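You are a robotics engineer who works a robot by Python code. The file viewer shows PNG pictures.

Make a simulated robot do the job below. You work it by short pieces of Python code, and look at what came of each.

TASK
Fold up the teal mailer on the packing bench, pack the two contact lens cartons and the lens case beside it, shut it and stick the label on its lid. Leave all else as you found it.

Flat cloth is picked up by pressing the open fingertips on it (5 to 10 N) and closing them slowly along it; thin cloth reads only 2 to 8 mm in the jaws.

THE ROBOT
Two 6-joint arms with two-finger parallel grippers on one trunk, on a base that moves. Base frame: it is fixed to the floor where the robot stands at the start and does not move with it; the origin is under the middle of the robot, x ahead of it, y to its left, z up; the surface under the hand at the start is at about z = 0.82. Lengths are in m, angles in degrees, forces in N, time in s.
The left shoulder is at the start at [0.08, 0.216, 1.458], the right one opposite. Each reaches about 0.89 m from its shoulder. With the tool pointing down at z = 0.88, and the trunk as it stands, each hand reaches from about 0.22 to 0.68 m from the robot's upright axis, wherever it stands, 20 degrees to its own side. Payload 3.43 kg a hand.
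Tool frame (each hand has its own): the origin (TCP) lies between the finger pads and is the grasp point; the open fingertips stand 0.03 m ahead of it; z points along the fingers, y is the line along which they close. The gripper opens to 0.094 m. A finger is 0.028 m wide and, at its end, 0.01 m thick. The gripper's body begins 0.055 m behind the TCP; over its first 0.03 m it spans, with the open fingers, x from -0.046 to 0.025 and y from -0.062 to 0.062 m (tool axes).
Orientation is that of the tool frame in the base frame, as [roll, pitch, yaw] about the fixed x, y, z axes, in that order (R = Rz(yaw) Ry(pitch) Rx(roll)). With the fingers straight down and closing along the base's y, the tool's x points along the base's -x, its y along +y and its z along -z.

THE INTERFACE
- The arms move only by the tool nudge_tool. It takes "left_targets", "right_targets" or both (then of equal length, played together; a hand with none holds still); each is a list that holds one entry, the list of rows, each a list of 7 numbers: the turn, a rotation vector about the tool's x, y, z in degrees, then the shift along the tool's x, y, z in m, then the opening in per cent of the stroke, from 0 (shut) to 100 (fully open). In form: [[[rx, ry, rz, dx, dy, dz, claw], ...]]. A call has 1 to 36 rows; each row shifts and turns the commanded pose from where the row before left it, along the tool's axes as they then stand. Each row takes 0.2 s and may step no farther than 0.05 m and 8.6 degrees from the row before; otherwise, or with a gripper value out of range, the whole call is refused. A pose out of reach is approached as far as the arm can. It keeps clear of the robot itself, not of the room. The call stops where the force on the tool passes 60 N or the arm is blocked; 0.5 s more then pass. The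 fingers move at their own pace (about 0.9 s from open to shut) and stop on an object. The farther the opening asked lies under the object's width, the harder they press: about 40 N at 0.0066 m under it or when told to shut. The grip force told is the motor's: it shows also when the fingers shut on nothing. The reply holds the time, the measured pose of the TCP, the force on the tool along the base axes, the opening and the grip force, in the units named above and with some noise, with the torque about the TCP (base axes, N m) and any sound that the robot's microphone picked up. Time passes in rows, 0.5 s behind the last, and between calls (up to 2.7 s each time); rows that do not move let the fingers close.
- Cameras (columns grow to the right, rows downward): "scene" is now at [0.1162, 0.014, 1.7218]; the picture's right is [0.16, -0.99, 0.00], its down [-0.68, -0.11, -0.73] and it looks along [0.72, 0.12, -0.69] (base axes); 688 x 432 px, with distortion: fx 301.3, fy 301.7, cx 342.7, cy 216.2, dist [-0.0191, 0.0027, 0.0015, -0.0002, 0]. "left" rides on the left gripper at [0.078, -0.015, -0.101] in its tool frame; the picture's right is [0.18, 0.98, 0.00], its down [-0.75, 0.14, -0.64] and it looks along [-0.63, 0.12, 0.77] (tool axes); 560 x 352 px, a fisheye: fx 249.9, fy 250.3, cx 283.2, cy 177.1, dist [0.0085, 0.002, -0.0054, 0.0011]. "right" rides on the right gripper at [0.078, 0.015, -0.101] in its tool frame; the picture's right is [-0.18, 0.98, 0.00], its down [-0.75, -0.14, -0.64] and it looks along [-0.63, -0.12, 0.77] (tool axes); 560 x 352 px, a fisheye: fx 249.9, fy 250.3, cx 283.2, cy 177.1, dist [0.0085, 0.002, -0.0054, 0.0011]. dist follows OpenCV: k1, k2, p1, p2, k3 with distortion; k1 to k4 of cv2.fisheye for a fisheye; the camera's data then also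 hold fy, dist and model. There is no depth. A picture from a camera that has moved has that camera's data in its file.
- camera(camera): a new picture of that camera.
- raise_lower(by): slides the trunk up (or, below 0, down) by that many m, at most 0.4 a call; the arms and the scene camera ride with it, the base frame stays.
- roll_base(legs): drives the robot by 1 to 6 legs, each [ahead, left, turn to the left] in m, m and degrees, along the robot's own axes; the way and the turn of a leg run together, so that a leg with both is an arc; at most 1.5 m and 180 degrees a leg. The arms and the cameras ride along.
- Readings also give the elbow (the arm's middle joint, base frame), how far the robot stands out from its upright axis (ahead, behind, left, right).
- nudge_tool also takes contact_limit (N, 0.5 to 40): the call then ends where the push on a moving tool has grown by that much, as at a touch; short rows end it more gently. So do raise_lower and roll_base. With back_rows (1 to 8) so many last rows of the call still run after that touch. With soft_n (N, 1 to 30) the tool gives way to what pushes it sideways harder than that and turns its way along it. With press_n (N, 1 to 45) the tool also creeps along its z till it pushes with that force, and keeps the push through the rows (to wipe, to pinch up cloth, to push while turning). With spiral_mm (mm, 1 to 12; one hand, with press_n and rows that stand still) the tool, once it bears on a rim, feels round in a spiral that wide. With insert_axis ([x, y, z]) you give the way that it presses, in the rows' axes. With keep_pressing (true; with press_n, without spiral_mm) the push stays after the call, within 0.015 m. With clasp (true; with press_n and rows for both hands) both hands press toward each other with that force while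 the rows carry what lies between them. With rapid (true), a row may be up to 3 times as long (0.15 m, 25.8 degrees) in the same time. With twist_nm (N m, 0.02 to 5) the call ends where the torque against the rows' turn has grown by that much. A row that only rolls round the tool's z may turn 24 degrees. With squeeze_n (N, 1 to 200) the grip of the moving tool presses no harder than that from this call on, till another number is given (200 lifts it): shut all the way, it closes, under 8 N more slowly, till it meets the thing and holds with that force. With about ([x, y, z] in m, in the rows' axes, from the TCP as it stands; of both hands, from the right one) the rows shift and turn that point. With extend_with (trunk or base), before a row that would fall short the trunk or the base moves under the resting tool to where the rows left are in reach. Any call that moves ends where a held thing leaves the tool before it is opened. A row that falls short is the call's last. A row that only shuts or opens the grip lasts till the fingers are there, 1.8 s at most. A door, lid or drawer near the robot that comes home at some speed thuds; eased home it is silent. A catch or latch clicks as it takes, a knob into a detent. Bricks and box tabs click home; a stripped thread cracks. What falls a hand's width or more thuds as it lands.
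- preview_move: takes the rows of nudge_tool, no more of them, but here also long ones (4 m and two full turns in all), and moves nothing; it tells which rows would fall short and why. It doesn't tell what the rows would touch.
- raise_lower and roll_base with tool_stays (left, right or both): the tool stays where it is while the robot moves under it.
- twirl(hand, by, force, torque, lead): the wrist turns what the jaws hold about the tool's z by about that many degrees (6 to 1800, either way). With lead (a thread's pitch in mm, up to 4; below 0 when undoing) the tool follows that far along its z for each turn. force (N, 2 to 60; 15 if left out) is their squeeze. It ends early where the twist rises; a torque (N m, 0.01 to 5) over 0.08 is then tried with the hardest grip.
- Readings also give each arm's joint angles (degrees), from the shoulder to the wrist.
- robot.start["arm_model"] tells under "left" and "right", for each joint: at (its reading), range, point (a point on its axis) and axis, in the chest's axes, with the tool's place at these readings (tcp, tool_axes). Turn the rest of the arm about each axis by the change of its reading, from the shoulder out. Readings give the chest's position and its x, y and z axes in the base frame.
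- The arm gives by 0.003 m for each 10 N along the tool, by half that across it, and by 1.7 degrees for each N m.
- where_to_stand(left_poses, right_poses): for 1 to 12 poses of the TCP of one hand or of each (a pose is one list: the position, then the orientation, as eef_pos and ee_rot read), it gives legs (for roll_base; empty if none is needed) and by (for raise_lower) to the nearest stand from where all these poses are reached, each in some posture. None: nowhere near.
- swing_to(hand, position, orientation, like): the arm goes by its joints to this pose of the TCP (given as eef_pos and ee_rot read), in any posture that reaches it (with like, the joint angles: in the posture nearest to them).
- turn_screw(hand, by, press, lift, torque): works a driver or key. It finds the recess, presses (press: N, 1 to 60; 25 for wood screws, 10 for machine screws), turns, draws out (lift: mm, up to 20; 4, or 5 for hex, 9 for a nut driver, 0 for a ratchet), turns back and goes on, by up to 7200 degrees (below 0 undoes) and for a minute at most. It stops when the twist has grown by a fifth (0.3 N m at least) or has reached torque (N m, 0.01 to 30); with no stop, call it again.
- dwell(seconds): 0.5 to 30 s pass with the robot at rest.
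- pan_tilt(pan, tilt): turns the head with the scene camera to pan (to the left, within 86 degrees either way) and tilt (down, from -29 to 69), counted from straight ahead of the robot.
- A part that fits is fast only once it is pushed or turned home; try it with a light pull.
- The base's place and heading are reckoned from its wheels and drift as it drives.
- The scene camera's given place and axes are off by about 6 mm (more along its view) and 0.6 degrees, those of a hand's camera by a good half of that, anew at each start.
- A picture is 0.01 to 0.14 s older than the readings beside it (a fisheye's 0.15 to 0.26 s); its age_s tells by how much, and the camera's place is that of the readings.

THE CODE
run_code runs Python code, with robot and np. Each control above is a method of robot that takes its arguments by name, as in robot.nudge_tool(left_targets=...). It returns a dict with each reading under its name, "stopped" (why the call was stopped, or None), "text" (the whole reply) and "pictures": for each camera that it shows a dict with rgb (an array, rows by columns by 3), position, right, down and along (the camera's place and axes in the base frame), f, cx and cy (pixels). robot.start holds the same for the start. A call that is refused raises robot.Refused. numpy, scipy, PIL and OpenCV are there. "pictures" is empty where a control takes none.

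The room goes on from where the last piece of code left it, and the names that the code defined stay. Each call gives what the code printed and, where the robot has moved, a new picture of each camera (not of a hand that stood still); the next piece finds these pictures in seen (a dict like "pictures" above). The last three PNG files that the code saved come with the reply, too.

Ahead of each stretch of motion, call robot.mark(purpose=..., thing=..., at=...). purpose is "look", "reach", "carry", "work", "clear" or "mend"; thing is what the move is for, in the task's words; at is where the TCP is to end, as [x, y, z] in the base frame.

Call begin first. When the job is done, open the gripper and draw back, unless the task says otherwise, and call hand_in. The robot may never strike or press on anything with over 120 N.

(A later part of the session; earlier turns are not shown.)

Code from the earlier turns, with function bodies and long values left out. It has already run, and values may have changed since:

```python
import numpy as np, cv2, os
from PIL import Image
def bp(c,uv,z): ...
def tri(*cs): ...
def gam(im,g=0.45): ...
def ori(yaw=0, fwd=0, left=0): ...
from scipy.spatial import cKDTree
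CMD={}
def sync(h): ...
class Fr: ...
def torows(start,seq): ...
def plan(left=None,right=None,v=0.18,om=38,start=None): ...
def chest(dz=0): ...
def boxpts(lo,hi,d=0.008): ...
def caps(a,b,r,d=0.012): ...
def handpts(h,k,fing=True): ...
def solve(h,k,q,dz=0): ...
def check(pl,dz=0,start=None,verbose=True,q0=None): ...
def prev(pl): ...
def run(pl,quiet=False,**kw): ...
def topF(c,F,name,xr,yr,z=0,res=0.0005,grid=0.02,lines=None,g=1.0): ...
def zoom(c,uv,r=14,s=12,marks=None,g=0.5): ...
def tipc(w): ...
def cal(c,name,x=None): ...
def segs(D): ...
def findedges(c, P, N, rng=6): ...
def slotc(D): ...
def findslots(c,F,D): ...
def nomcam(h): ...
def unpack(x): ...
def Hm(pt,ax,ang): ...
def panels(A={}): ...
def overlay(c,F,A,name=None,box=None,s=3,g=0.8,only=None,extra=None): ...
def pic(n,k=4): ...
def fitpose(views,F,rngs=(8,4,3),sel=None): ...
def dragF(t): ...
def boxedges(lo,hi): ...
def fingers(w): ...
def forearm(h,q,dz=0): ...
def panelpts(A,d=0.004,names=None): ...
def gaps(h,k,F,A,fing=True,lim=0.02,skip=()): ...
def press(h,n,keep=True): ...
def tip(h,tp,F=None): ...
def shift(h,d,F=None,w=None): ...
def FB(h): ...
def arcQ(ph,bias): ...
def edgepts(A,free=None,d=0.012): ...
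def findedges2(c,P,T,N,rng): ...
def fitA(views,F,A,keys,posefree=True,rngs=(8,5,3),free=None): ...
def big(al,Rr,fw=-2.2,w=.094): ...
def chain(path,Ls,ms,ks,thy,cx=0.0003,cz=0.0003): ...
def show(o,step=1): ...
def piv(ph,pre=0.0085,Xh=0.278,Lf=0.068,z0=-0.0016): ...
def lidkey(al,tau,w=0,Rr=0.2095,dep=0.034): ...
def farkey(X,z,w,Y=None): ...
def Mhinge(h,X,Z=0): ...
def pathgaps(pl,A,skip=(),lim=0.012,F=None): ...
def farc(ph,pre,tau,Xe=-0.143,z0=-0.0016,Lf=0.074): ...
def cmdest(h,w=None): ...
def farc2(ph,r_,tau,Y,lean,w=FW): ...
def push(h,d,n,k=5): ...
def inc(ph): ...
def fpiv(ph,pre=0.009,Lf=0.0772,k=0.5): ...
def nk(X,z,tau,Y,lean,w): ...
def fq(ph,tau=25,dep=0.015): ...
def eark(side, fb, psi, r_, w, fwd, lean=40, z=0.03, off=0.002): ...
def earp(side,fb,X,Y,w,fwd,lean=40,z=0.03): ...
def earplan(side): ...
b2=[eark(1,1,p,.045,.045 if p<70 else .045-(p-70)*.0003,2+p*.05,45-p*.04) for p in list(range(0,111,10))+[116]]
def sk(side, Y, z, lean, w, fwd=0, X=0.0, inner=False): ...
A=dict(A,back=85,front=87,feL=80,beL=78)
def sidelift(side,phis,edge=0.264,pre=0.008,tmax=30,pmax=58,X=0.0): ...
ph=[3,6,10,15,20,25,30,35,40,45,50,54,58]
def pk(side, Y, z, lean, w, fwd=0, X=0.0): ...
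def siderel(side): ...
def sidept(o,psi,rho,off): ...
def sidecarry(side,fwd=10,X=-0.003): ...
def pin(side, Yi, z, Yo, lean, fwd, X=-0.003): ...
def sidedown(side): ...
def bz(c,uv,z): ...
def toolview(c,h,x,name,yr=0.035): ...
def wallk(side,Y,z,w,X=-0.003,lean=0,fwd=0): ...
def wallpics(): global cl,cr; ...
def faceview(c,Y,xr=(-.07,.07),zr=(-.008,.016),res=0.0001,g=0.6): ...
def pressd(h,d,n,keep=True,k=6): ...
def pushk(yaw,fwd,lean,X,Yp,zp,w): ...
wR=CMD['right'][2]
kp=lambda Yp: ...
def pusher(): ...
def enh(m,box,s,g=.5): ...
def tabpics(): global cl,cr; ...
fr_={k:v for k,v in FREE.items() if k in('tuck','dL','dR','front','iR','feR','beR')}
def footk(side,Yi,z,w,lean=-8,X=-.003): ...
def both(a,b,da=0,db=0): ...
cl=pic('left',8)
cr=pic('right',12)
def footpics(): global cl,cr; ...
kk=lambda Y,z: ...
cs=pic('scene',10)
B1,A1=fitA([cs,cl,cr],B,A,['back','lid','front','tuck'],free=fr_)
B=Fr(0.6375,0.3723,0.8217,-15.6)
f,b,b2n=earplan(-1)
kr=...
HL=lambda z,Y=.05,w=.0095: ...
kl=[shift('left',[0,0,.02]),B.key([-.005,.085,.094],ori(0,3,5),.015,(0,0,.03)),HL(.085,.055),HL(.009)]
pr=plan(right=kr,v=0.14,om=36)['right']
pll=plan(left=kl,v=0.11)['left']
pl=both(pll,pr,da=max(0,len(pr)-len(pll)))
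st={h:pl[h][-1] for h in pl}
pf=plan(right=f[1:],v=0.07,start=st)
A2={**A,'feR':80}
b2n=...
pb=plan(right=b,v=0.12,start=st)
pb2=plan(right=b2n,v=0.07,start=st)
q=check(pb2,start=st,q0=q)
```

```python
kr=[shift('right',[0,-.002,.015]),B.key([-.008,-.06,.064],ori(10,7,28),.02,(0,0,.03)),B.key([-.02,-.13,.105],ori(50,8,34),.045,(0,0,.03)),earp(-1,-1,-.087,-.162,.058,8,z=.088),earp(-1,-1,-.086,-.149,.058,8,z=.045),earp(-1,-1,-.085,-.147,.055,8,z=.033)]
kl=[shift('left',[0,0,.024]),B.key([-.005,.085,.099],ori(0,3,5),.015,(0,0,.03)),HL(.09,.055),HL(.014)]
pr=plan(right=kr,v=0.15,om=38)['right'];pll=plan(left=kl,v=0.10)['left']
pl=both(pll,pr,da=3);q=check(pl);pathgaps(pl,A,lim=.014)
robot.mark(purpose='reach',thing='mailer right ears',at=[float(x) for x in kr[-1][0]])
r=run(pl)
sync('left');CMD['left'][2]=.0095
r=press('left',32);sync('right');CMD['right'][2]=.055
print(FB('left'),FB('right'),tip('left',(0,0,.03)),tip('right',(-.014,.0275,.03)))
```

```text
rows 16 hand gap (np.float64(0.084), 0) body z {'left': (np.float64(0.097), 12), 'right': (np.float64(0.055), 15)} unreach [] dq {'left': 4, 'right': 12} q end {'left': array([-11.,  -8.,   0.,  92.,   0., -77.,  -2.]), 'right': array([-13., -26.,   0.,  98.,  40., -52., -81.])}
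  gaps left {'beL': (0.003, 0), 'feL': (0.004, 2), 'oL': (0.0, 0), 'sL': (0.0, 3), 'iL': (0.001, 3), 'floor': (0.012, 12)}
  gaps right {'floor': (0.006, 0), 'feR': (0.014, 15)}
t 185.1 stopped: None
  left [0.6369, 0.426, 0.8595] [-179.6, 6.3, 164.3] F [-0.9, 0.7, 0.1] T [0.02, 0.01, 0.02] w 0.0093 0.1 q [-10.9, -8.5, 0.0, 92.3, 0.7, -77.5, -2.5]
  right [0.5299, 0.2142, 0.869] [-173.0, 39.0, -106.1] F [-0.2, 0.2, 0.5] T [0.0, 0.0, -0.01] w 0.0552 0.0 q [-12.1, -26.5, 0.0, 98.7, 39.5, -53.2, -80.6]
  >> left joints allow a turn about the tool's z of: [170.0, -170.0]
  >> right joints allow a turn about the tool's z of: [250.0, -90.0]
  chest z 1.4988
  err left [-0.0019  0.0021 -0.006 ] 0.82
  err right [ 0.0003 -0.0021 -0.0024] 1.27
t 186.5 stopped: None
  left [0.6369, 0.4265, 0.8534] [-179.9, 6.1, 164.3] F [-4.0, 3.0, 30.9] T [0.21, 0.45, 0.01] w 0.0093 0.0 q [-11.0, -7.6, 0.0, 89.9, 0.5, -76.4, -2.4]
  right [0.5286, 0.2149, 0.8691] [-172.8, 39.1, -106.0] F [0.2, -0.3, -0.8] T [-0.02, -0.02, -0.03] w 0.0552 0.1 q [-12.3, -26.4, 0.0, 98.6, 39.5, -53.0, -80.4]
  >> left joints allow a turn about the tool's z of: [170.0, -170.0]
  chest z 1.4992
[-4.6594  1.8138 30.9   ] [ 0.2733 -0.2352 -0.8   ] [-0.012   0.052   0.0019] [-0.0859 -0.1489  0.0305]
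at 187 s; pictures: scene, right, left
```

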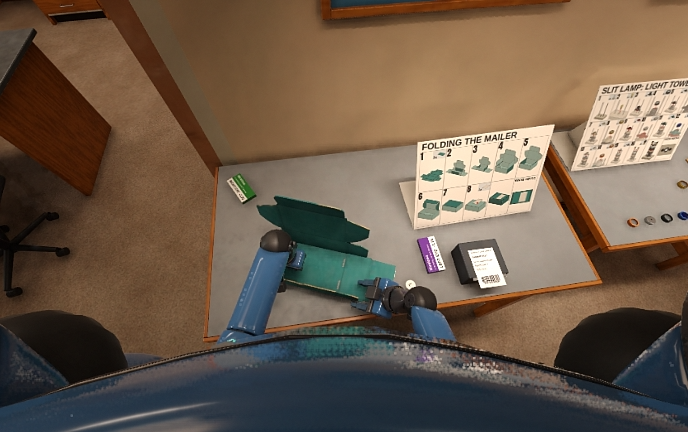

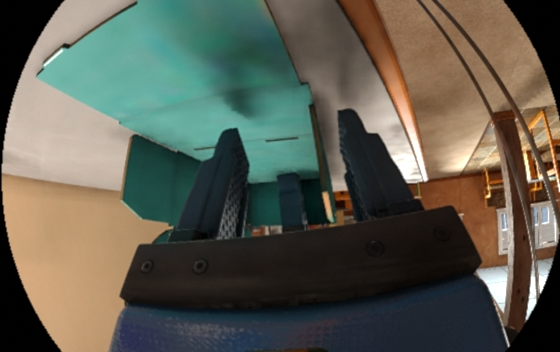

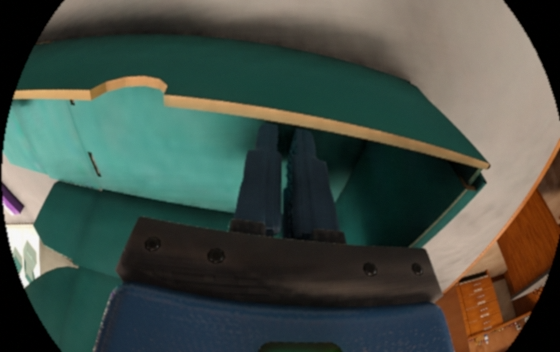

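```python
cs=pic('scene',6);cl=pic('left');cr=pic('right')
overlay(cs,B,A,'s.png',box=(240,180,450,320),s=5)
overlay(cl,B,A,'l.png',s=2);overlay(cr,B,A,'r.png',s=2)
```

```text
at 187 s; pictures: s.png, l.png, r.png
```

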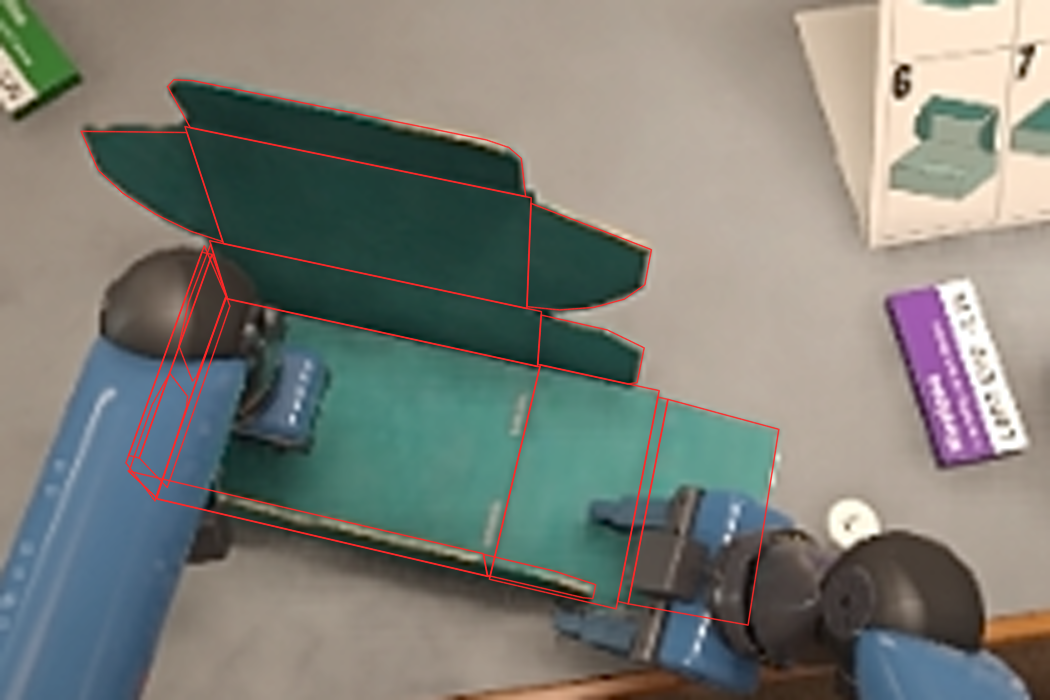

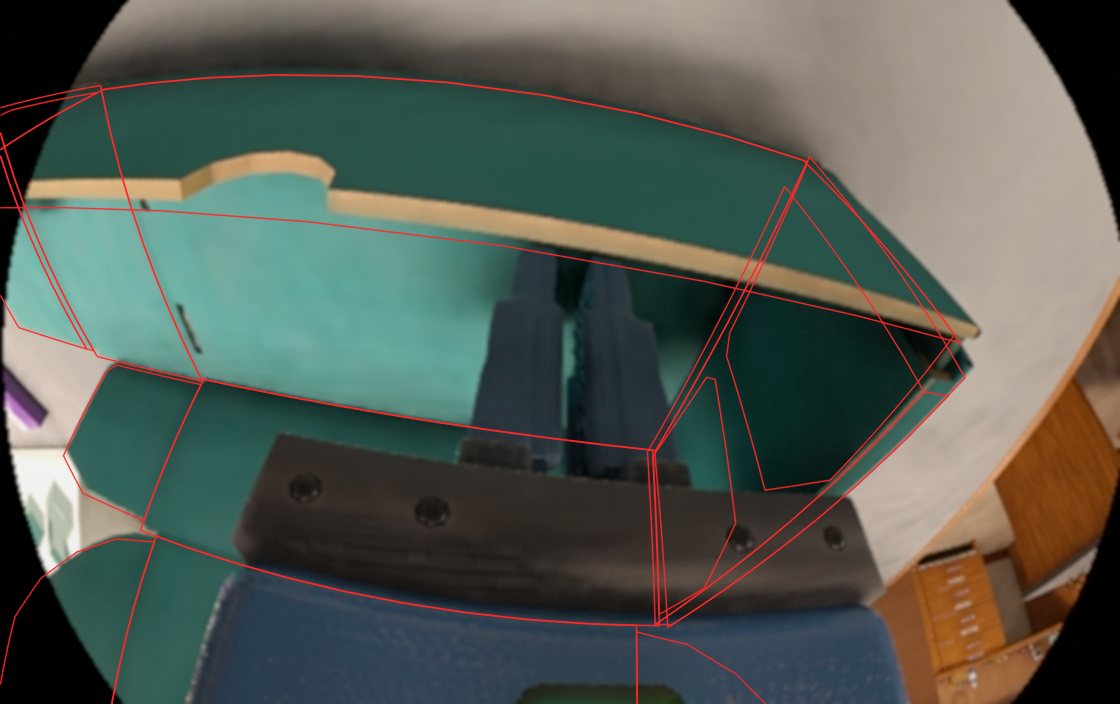

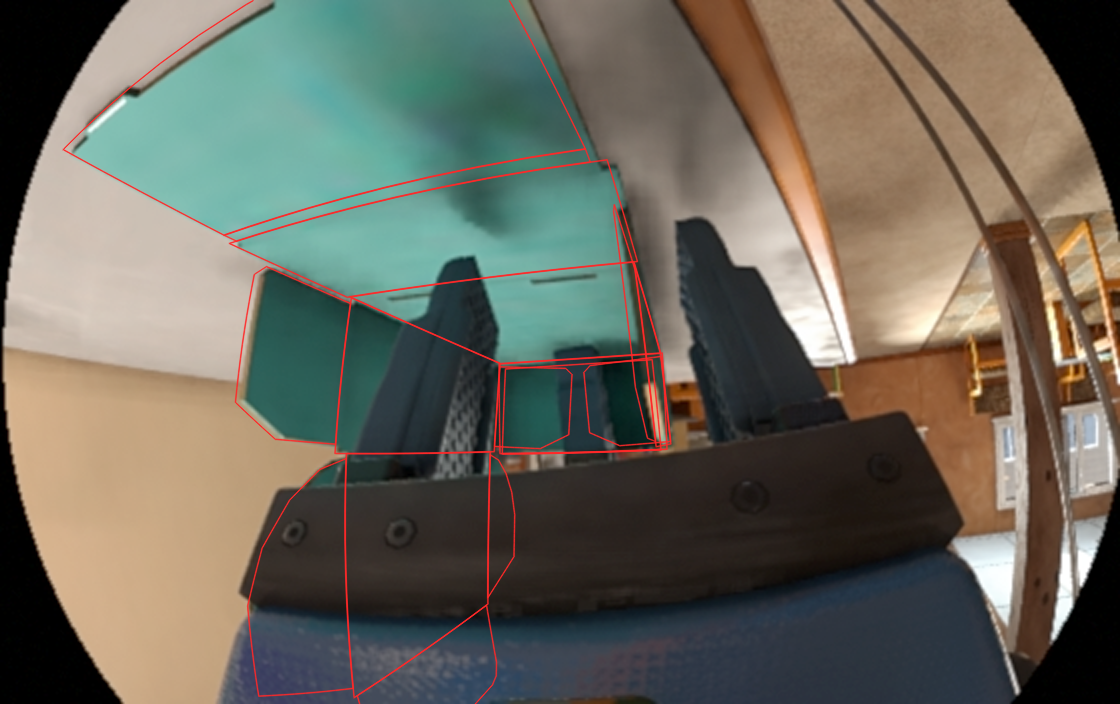

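```python
robot.mark(purpose='work',thing='mailer front right ear',at=[float(x) for x in f[-1][0]])
pf=plan(right=f[1:],v=0.07);pf['right']+=[f[-1]]*2
r=run(pf);print(FB('right'))
robot.mark(purpose='reach',thing='mailer back right ear',at=[float(x) for x in b[-1][0]])
b=[earp(-1,-1,-.025,-.135,.045,6,z=.032),earp(-1,1,.045,-.185,.045,3,43,.036),earp(-1,1,.082,-.184,.045,2,45,.036),earp(-1,1,.080,-.150,.045,2,45,.033)]
pb=plan(right=b,v=0.12)
r=run(pb);print(FB('right'))
```

```text
t 189.4 stopped: None
  left [0.637, 0.4264, 0.8534] [-180.0, 6.1, 164.3] F [-5.1, 3.2, 29.2] T [0.22, 0.46, -0.02] w 0.0093 0.0 q [-11.0, -7.6, 0.0, 90.0, 0.5, -76.5, -2.4]
  right [0.5962, 0.2586, 0.8674] [-172.2, 39.7, -105.6] F [-0.3, -0.8, 0.5] T [-0.01, 0.03, 0.08] w 0.045 0.2 q [-19.5, -15.2, 0.0, 90.2, 36.6, -50.4, -72.1]
  >> right joints allow a turn about the tool's z of: [240.0, -100.0]
  chest z 1.4991
  err right [ 0.0015  0.0004 -0.0005] 0.36
[-0.0738 -0.8512  0.5   ]
t 191.7 stopped: None
  left [0.637, 0.4264, 0.8533] [-179.9, 6.1, 164.3] F [-5.1, 3.7, 31.9] T [0.22, 0.51, 0.0] w 0.0093 0.0 q [-11.0, -7.6, 0.0, 90.0, 0.5, -76.5, -2.4]
  right [0.6454, 0.1842, 0.8646] [-178.0, 44.8, -105.5] F [0.7, 0.3, -0.7] T [0.01, -0.01, 0.0] w 0.045 0.1 q [2.4, -6.0, 0.0, 79.4, 47.3, -68.9, -94.4]
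  >> right joints allow a turn about the tool's z of: [260.0, -70.0]
  chest z 1.4991
  err right [ 0.0021  0.001  -0.0008] 0.22
[ 0.5935  0.4772 -0.7   ]
at 192 s; pictures: scene, right
```

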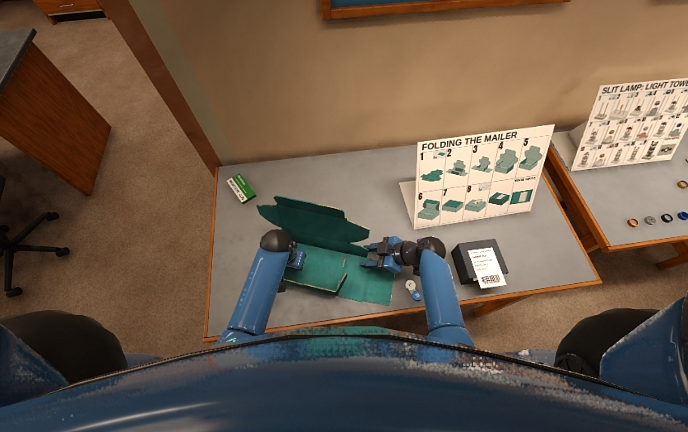

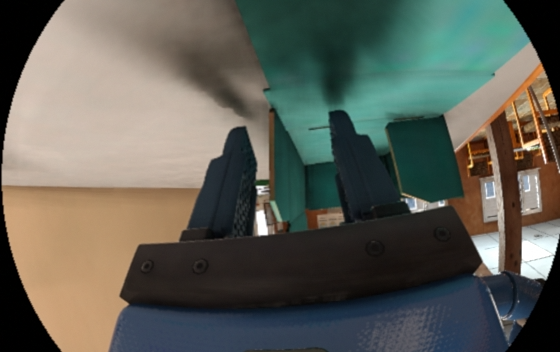

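```python
cs=pic('scene',6);cl=pic('left');cr=pic('right');A.update(feR=80)
overlay(cs,B,A,'s.png',box=(240,180,450,320),s=5)
overlay(cl,B,A,'l.png',box=(0,40,200,300),s=4);overlay(cr,B,A,'r.png',s=2)
```

```text
at 192 s; pictures: s.png, l.png, r.png
```

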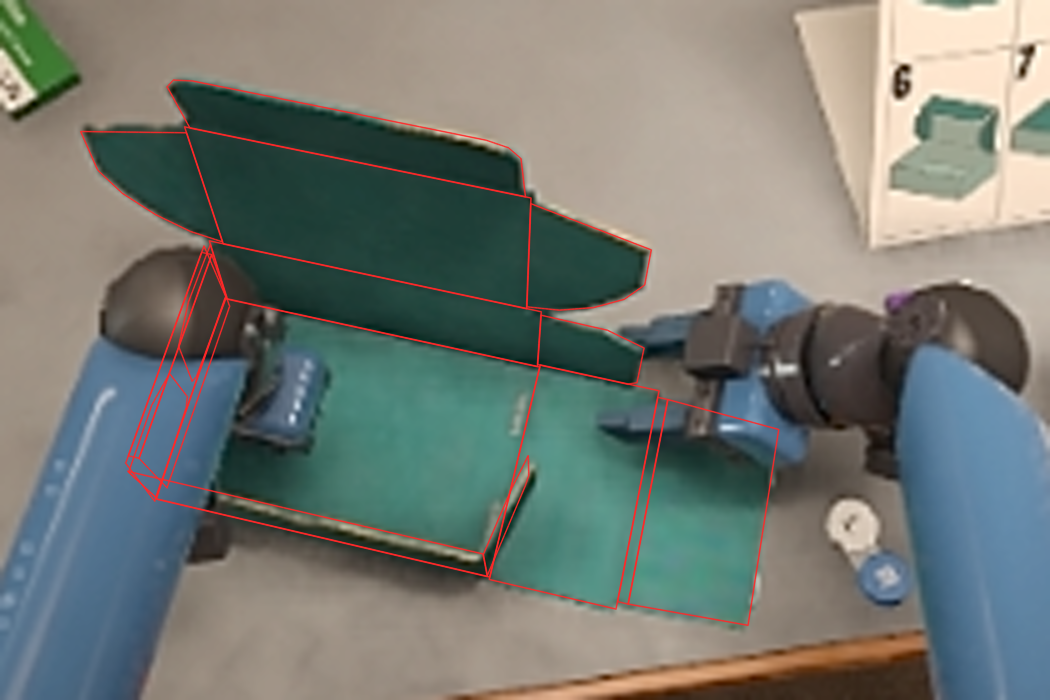

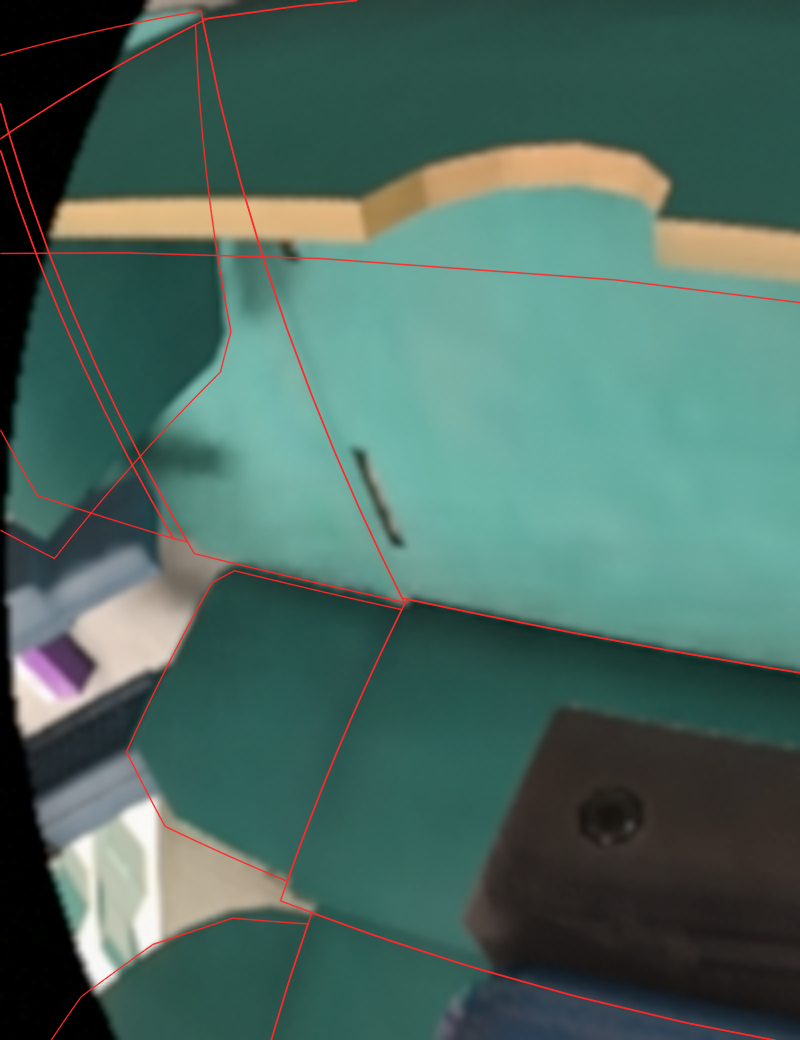

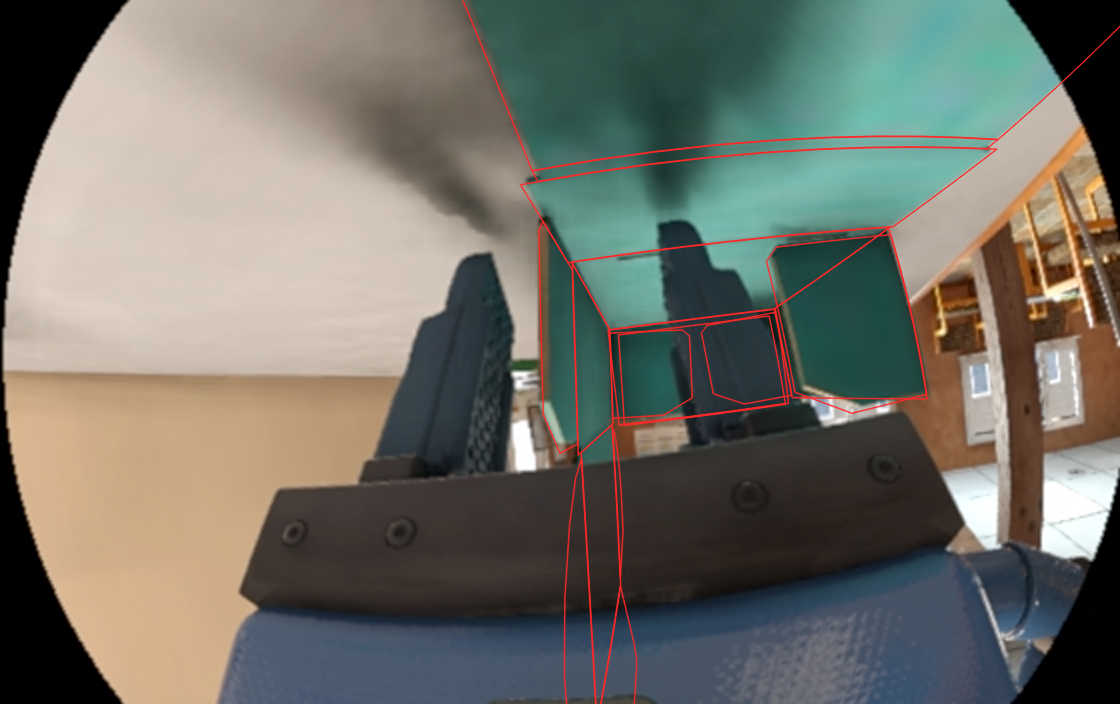

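```python
A.update(feR=76)
b2n=[eark(-1,1,p,.045,float(np.interp(p,[0,70,117],[.045,.045,.031])),2+p*.05,45-p*.04) for p in list(range(0,111,10))+[117]]
st=dict(CMD);st['right']=b2n[-1];A2={**A,'beR':79}
ko=[earp(-1,1,.026,-.145,.033,7,39,.036),B.key([.004,-.20,.04],ori(55,4,24),.06,(0,0,.03)),sk(-1,.268,.022,6,.094),sk(-1,.272,.006,3.2,.094)]
po=plan(right=ko,v=0.12,om=38,start=st);check(po,start=st);pathgaps(po,A2,lim=.012)
robot.mark(purpose='work',thing='mailer back right ear',at=[float(x) for x in b2n[-1][0]])
pb2=plan(right=b2n,v=0.07);pb2['right']+=[b2n[-1]]*3
r=run(pb2);print(FB('right'))
if not r['stopped']:
    robot.mark(purpose='reach',thing='mailer right side panel',at=[float(x) for x in ko[-1][0]])
    r=run(po);print(FB('right'),tip('right',(0,-.047,.03)))
```

```text
rows 17 hand gap (np.float64(0.117), 0) body z {'right': (np.float64(0.049), 0)} unreach [] dq {'right': 10} q end {'right': array([-18., -12.,   0.,  95.,   3., -82.,  31.])}
  gaps right {'beR': (0.001, 0), 'feR': (0.001, 0), 'oR': (0.009, 0), 'iR': (0.011, 16)}
t 194.2 stopped: None
  left [0.637, 0.4264, 0.8534] [-180.0, 6.1, 164.3] F [-4.3, 3.5, 31.6] T [0.2, 0.46, -0.03] w 0.0093 0.0 q [-11.0, -7.6, 0.0, 89.9, 0.5, -76.4, -2.4]
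  right [0.6164, 0.2597, 0.8638] [-172.2, 40.2, -105.6] F [-3.0, -0.3, -0.5] T [-0.04, 0.02, 0.06] w 0.0311 0.2 q [-18.4, -12.1, 0.0, 86.7, 37.8, -50.8, -73.8]
  >> right joints allow a turn about the tool's z of: [240.0, -90.0]
  chest z 1.4991
  err right [ 0.0014 -0.0001  0.0001] 0.13
[-2.8088 -1.0957 -0.5   ]
t 198.1 stopped: None
  left [0.6371, 0.4264, 0.8534] [-179.9, 6.1, 164.3] F [-4.4, 3.2, 32.2] T [0.22, 0.45, -0.08] w 0.0093 0.1 q [-11.0, -7.6, 0.0, 89.9, 0.5, -76.4, -2.4]
  right [0.5776, 0.1534, 0.8571] [176.6, 0.2, 164.3] F [-0.3, -1.4, -0.5] T [-0.02, -0.01, 0.0] w 0.0941 0.0 q [-17.7, -11.4, 0.0, 94.6, 2.9, -81.4, 30.6]
  >> right joints allow a turn about the tool's z of: [140.0, -200.0]
  chest z 1.4991
  err right [ 0.0011 -0.0005 -0.0032] 0.3
[ 0.0875 -1.4291 -0.5   ] [ 0.0012 -0.2721  0.0027]
at 198 s; pictures: scene, right
```

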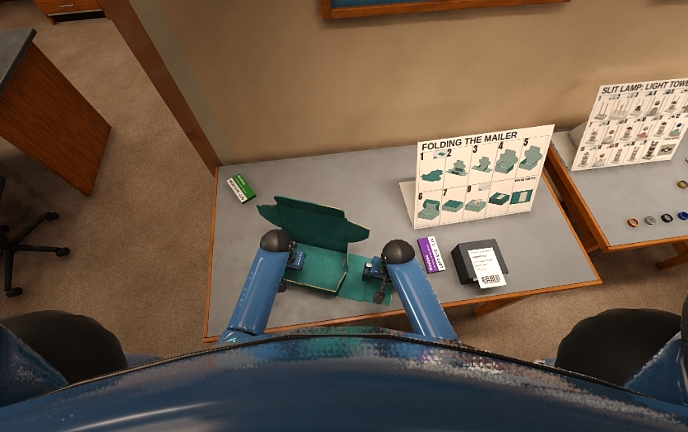

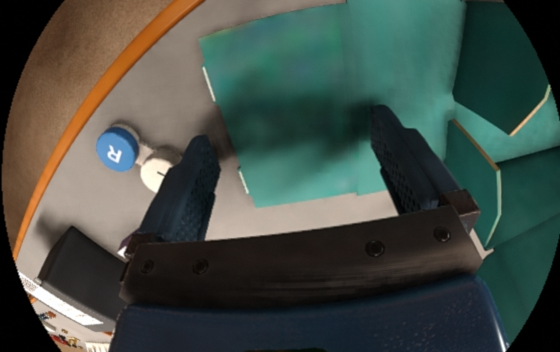

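```python
cs=pic('scene',6);cl=pic('left');cr=pic('right',6);A.update(beR=79)
B1,A1=fitA([cr],B,A,[],free={'iR':[1,2,3]})
overlay(cs,B,A,'s.png',box=(240,180,450,320),s=5)
overlay(cl,B,A,'l.png',box=(0,40,200,300),s=4);overlay(cr,B,A,'r.png',s=2)
```

```text
n [19] rms 0.32 Fr(0.6384,0.3739,0.8217,-15.99) {}
at 198 s; pictures: s.png, l.png, r.png
```

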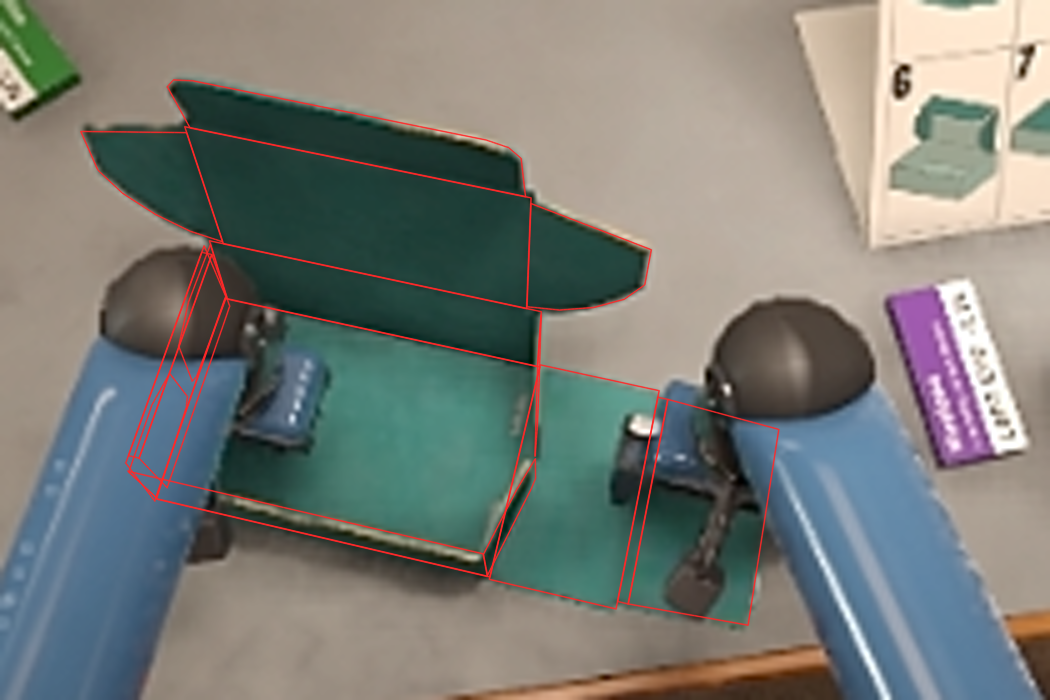

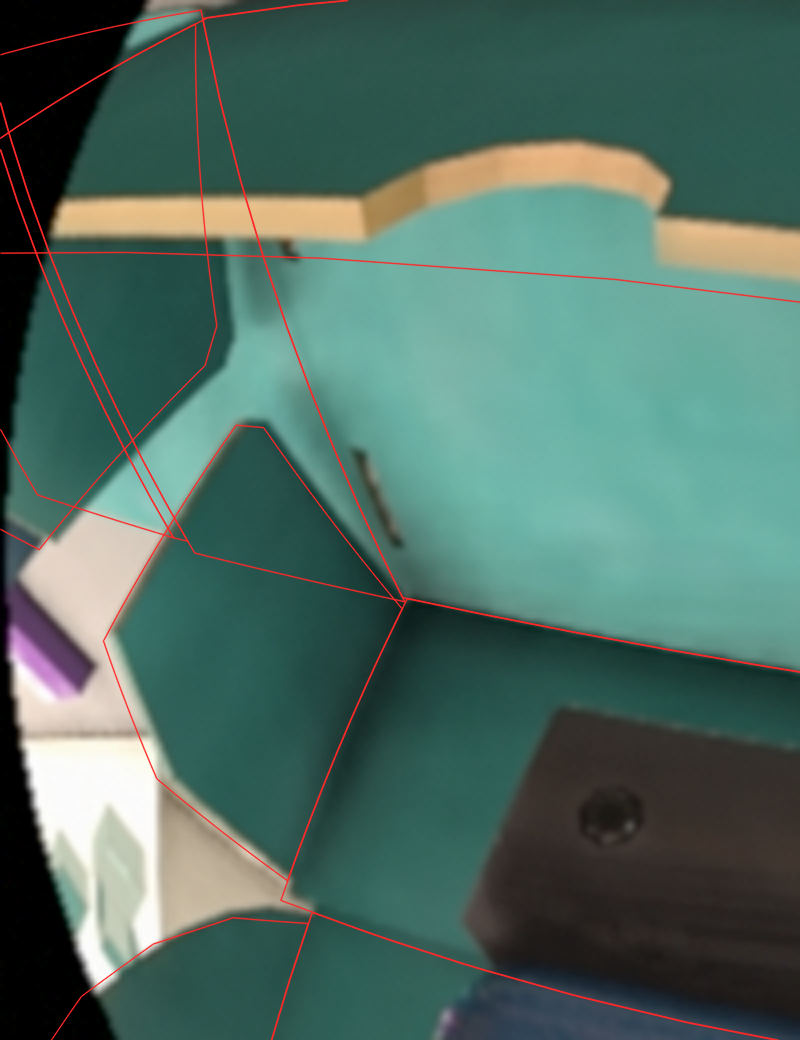

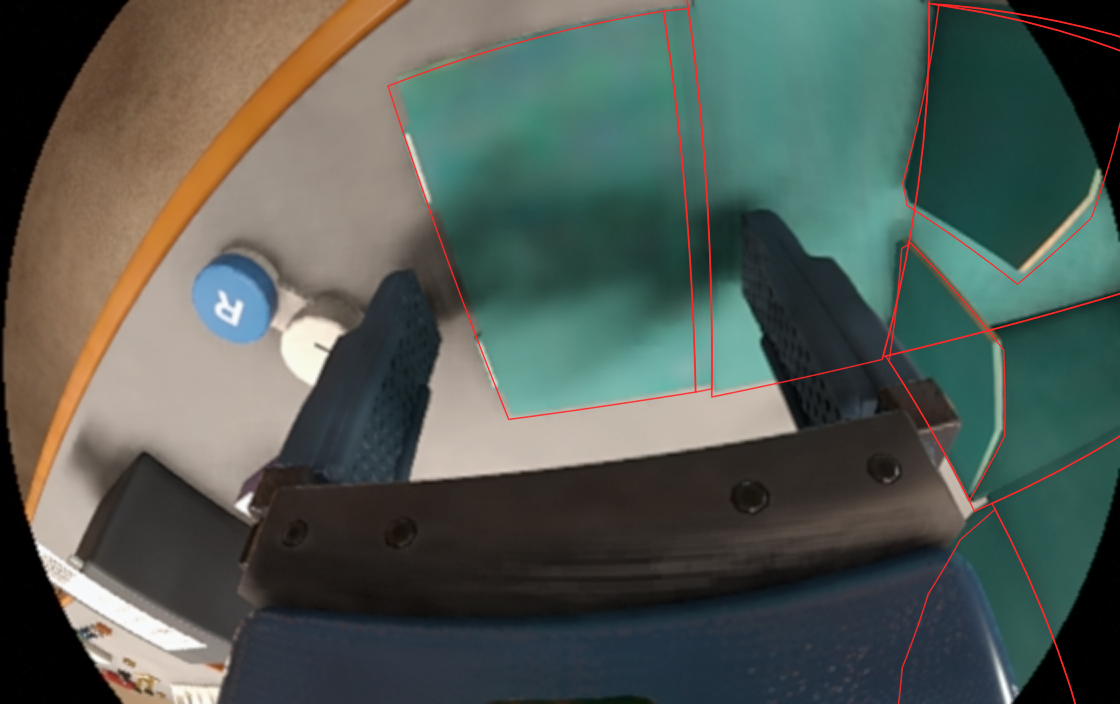

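```python
A.update(feR=78,beR=80)
sync('right');CMD['right'][2]=.094
robot.mark(purpose='reach',thing='mailer right side panel',at=[float(x) for x in sk(-1,.254,-.0028,3.2,.094)[0]])
r=run({'right':[sk(-1,.270,z,3.2,.094) for z in(0,-.002,-.004,-.006)]},contact_limit=2.5,quiet=True)
q0=tip('right',(0,-.047,.03));print(r['stopped'],q0,FB('right'))
zt=float(np.clip(q0[2],-.003,.0005))
r=run({'right':[sk(-1,y,z,3.2,.094) for y,z in((.265,zt-.0005),(.260,zt-.001),(.2565,zt-.0014),(.2542,zt-.0015))]})
print(FB('right'),FB('left'),tip('right',(0,-.047,.03)),tip('right',(0,.047,.03)))
```

```text
stopped in row 4 (right hand): the force on the tool changed by as much as was asked; the commanded pose now lies on the row's line, as far along as the tool got [-0.0003 -0.27   -0.0003] [-0.8356  0.3897  0.9   ]
t 200.6 stopped: None
  left [0.6371, 0.4262, 0.8534] [179.8, 6.2, 164.3] F [-3.2, 5.9, 31.4] T [0.28, 0.43, -0.02] w 0.0093 0.1 q [-10.9, -7.6, 0.0, 89.9, 0.3, -76.3, -2.5]
  right [0.5792, 0.1674, 0.8521] [177.9, -0.1, 164.4] F [-2.7, -10.7, 3.2] T [-0.56, 0.04, -0.07] w 0.0941 0.1 q [-20.7, -9.8, 0.0, 91.9, 1.8, -81.3, 33.5]
  >> right joints allow a turn about the tool's z of: [140.0, -200.0]
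  chest z 1.4992
  err right [-0.0021 -0.0036 -0.0004] 1.1
[  0.2769 -11.0319   3.2   ] [-4.6687  4.8221 31.4   ] [-0.0011 -0.2589 -0.0013] [-0.0011 -0.165   0.0021]
at 201 s; pictures: scene, right
```

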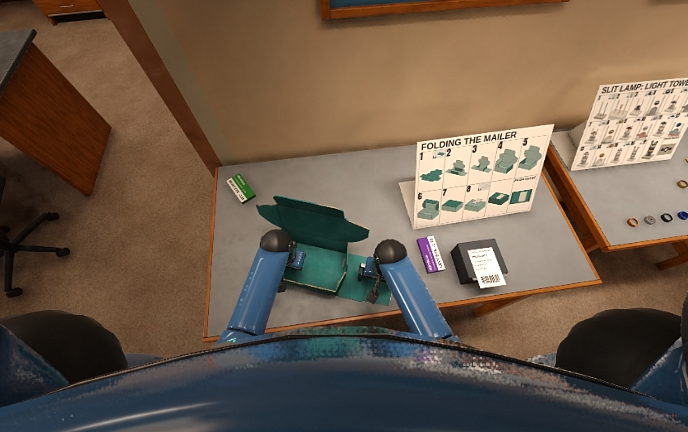

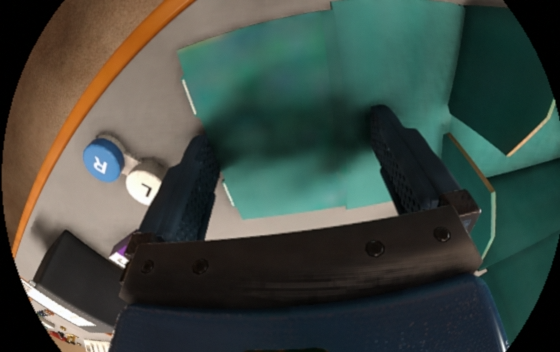

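```python
Btrue=Fr(*(B.o+B.R@np.array([0,.002,0])),B.yaw)
B=Fr(*(B.o+B.R@np.array([0,.005,0])),B.yaw)
ks=[sk(-1,.2562,-.0018,3.2,.094)]+sidelift(-1,ph)
pl=plan(right=ks,v=0.04,om=16);check(pl);prev(pl)
robot.mark(purpose='work',thing='mailer right side panel',at=[float(x) for x in ks[-1][0]])
r=run(pl);print(FB('right'),FB('left'),tip('right',(0,-.047,.03)))
```

```text
rows 12 hand gap (np.float64(0.034), 11) body z {'right': (np.float64(0.083), 11)} unreach [] dq {'right': 3} q end {'right': array([ -40.,    9.,    0.,   72.,  -18., -105.,   52.])}
every row is in reach
t 203.3 stopped: None
  left [0.6372, 0.4265, 0.8534] [180.0, 6.2, 164.2] F [-2.5, 4.4, 30.8] T [0.21, 0.39, 0.0] w 0.0093 0.0 q [-10.9, -7.5, 0.0, 89.8, 0.3, -76.2, -2.5]
  right [0.5929, 0.2108, 0.8846] [-148.1, 0.1, 164.5] F [-2.3, -12.5, 17.3] T [-0.89, 0.22, -0.04] w 0.0942 0.0 q [-40.3, 8.5, 0.0, 72.0, -19.1, -106.1, 52.2]
  >> right joints allow a turn about the tool's z of: [120.0, -220.0]
  chest z 1.4996
  err right [-0.0003 -0.0029  0.0042] 1.91
[  1.1462 -12.658   17.3   ] [-3.5912  3.5656 30.8   ] [ 0.0006 -0.2283  0.0623]
at 203 s; pictures: scene, right
```

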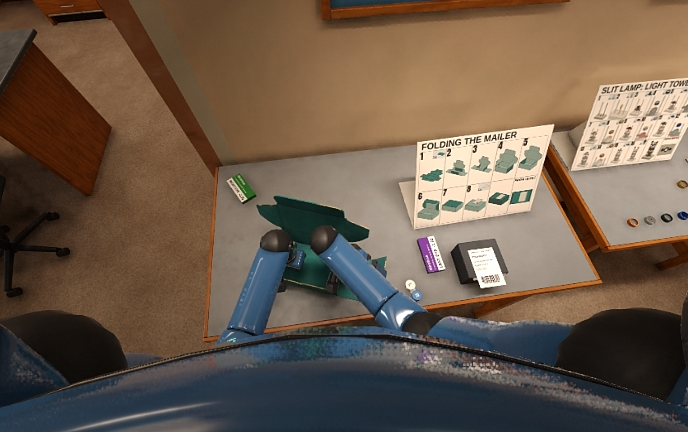

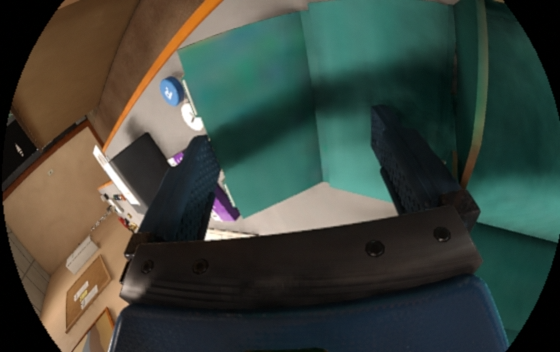

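```python
s2=lambda x,y:((x+.5)/2-.5,(y+.5)/2-.5);s5=lambda x,y:(240+(x+.5)/5-.5,180+(y+.5)/5-.5)
print(tri((cr,s2(235,298)),(cs,s5(885,581))))
c2=cal(seen['right'],'right')
pb_=bp(cr,s2(235,298),0.838);pw_=bp(cr,s2(322,345),0.838);print(pb_,pw_,B.inv(pb_),B.inv(pw_))
cup=np.vstack([p+np.array([.017*np.cos(a),.017*np.sin(a),dz]) for p in(pb_,pw_) for a in np.arange(0,6.28,.2) for dz in(-.01,.002)])
Xs=-.015
k2=[sk(-1,.241,.070,-24,.094),sk(-1,.270,.068,-3,.075,3,X=Xs*.4),sk(-1,.289,.045,17,.03,7,X=Xs),pk(-1,.278,.019,28,.002,10,Xs),pk(-1,.272,.012,30,.002,10,Xs)]
pl=plan(right=k2,v=0.11,om=32);check(pl);prev(pl)
print('cup gap',min(cKDTree(cup).query(handpts('right',k))[0].min() for k in pl['right']))
```

```text
(array([0.5292, 0.0502, 0.8239]), [array([-0.7, -1.3]), array([-0. , -0.3])])
[0.5279 0.0637 0.838 ] [0.5564 0.0772 0.838 ] [-0.0226 -0.3317  0.0163] [ 0.0013 -0.311   0.0163]
rows 11 hand gap (np.float64(0.05), 0) body z {'right': (np.float64(0.054), 10)} unreach [] dq {'right': 11} q end {'right': array([ 16., -24.,   0.,  98.,  32., -68., -11.])}
every row is in reach
cup gap 0.0005596194358465273
at 203 s; pictures: scene
```

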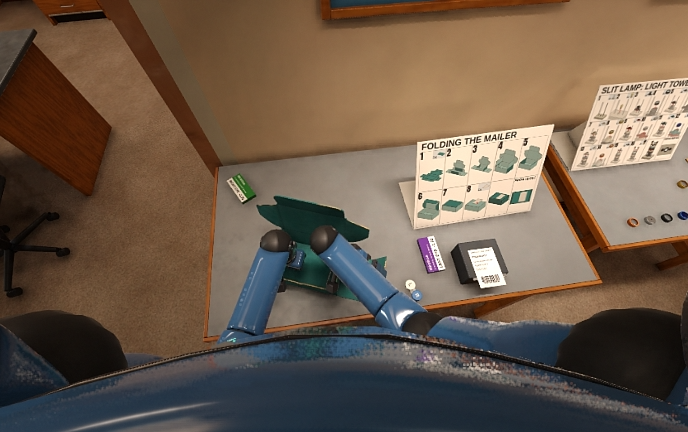

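```python
def blob(c,lo,hi,box):
    h=cv2.cvtColor(c['rgb'],cv2.COLOR_RGB2HSV);m=cv2.inRange(h,np.array(lo),np.array(hi));M=np.zeros_like(m);M[box[1]:box[3],box[0]:box[2]]=m[box[1]:box[3],box[0]:box[2]]
    cn=max(cv2.findContours(M,cv2.RETR_EXTERNAL,cv2.CHAIN_APPROX_NONE)[0],key=cv2.contourArea);return cn[:,0,:].astype(float)
cn=blob(cr,(95,100,90),(115,255,255),(85,115,150,185))
for z in(.825,.83,.835,.84,.845):
    P=np.array([bp(cr,u,z) for u in cn]);(cx,cy),rad=cv2.minEnclosingCircle(P[:,:2].astype(np.float32))
    print(z,round(cx,4),round(cy,4),round(rad,4),bp(cs,s5(885,581),z),bp(cs,s5(853,523),z))
print(cr['position'],cs['position'])
a=cv2.resize(gam(cr['rgb'],.8)[110:210,85:195],None,fx=8,fy=8,interpolation=cv2.INTER_CUBIC);b_=cv2.resize(gam(cs['rgb'],.8)[272:312,396:432],None,fx=20,fy=20,interpolation=cv2.INTER_CUBIC)
Image.fromarray(np.hstack([a,b_])).save('f.png')
```

```text
0.825 0.531 0.049 0.018 [0.528  0.0506 0.825 ] [0.5639 0.0646 0.825 ]
0.83 0.5301 0.054 0.0173 [0.5269 0.0518 0.83  ] [0.5626 0.0658 0.83  ]
0.835 0.5293 0.059 0.0166 [0.5258 0.0531 0.835 ] [0.5613 0.067  0.835 ]
0.84 0.5284 0.064 0.0159 [0.5247 0.0544 0.84  ] [0.56   0.0682 0.84  ]
0.845 0.5275 0.069 0.0152 [0.5236 0.0556 0.845 ] [0.5587 0.0694 0.845 ]
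[0.5088 0.1773 0.9533] [0.3295 0.2816 1.7376]
at 203 s; pictures: f.png
```

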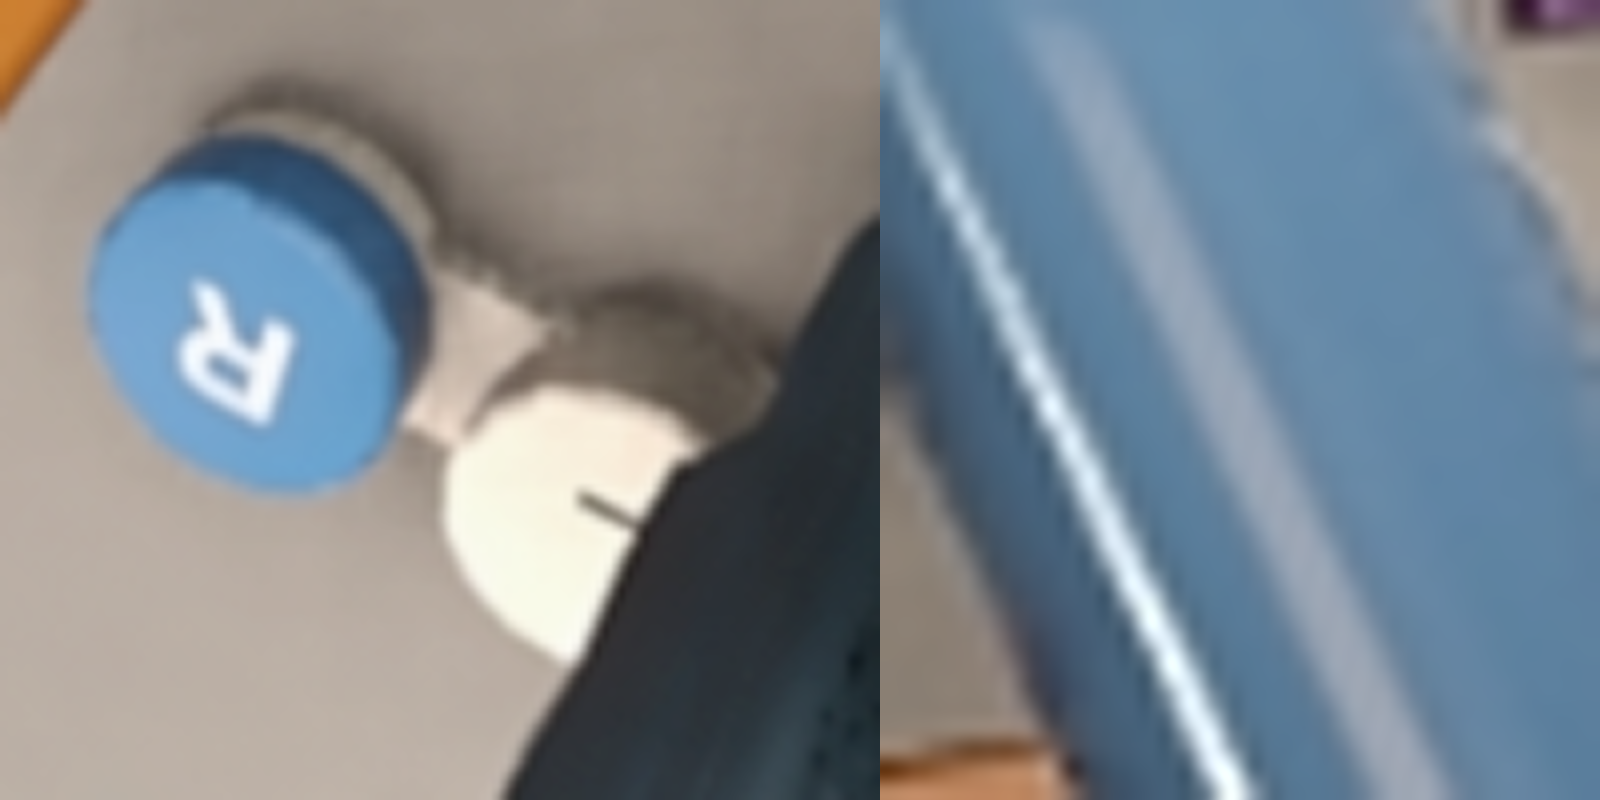

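```python
for z in(.833,.836,.839): print(bp(cr,(115.2,151.5),z),bp(cr,(110+(605+.5)/8-25.5,110+(535+.5)/8-.5),z))
pb_=np.array([.5275,.056,.836]);pw_=np.array([.560,.069,.836])
cup=np.vstack([p+np.array([.0165*np.cos(a),.0165*np.sin(a),dz]) for p in(pb_,pw_) for a in np.arange(0,6.28,.2) for dz in(-.01,.001)])
Xs=-.020
k2=[sk(-1,.241,.070,-24,.094),sk(-1,.270,.068,-3,.075,3,X=Xs*.4),sk(-1,.288,.047,17,.03,7,X=Xs),pk(-1,.276,.021,28,.002,10,Xs),pk(-1,.271,.012,30,.002,10,Xs)]
pl=plan(right=k2,v=0.11,om=32)
g=min(cKDTree(cup).query(handpts('right',k))[0].min() for k in pl['right']);print('cup gap',g)
if g>0.006:
    robot.mark(purpose='reach',thing='mailer right side panel',at=[float(x) for x in k2[-1][0]])
    r=run(pl);print(FB('right'),tip('right',(0,.006,.03)))
```

```text
[0.5293 0.0557 0.833 ] [0.5608 0.07   0.833 ]
[0.5288 0.0588 0.836 ] [0.5595 0.0727 0.836 ]
[0.5283 0.0618 0.839 ] [0.5582 0.0754 0.839 ]
cup gap 0.010732542250784984
t 206.0 stopped: None
  left [0.6373, 0.4265, 0.8534] [-179.9, 6.1, 164.3] F [-4.0, 3.3, 31.6] T [0.18, 0.41, -0.03] w 0.0093 0.0 q [-11.0, -7.6, 0.0, 90.0, 0.5, -76.4, -2.5]
  right [0.5379, 0.1046, 0.8565] [149.4, 8.6, 159.4] F [0.6, 0.7, 0.8] T [0.02, -0.01, 0.03] w 0.0028 0.1 q [15.7, -24.8, 0.0, 98.4, 32.8, -67.3, -10.9]
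  >> right joints allow a turn about the tool's z of: [180.0, -160.0]
  chest z 1.4985
  err right [0.0016 0.001  0.0002] 0.23
[0.3897 0.8356 0.8   ] [-0.0188 -0.2696  0.0123]
at 206 s; pictures: scene, right
```

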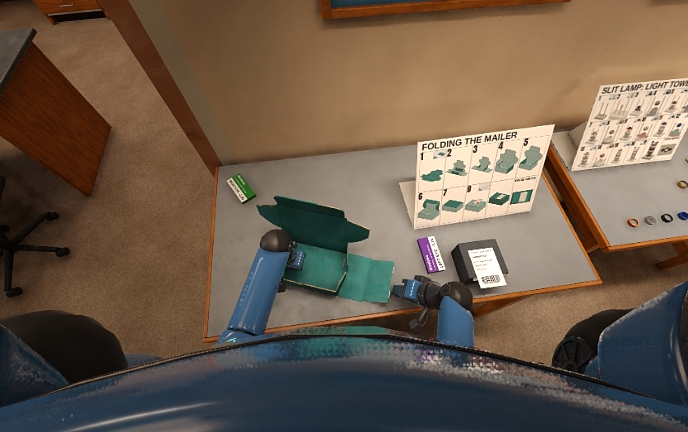

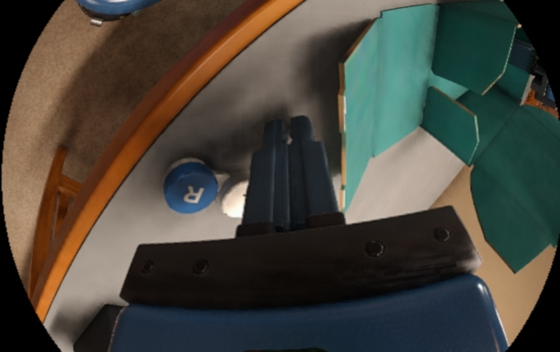

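```python
cs=pic('scene',6);cr=pic('right',6);A.update(sR=10,iR=10,oR=0)
overlay(cs,Btrue,A,'s.png',box=(240,180,450,320),s=5)
overlay(cr,Btrue,A,'r.png',s=2)
```

```text
at 206 s; pictures: s.png, r.png
```

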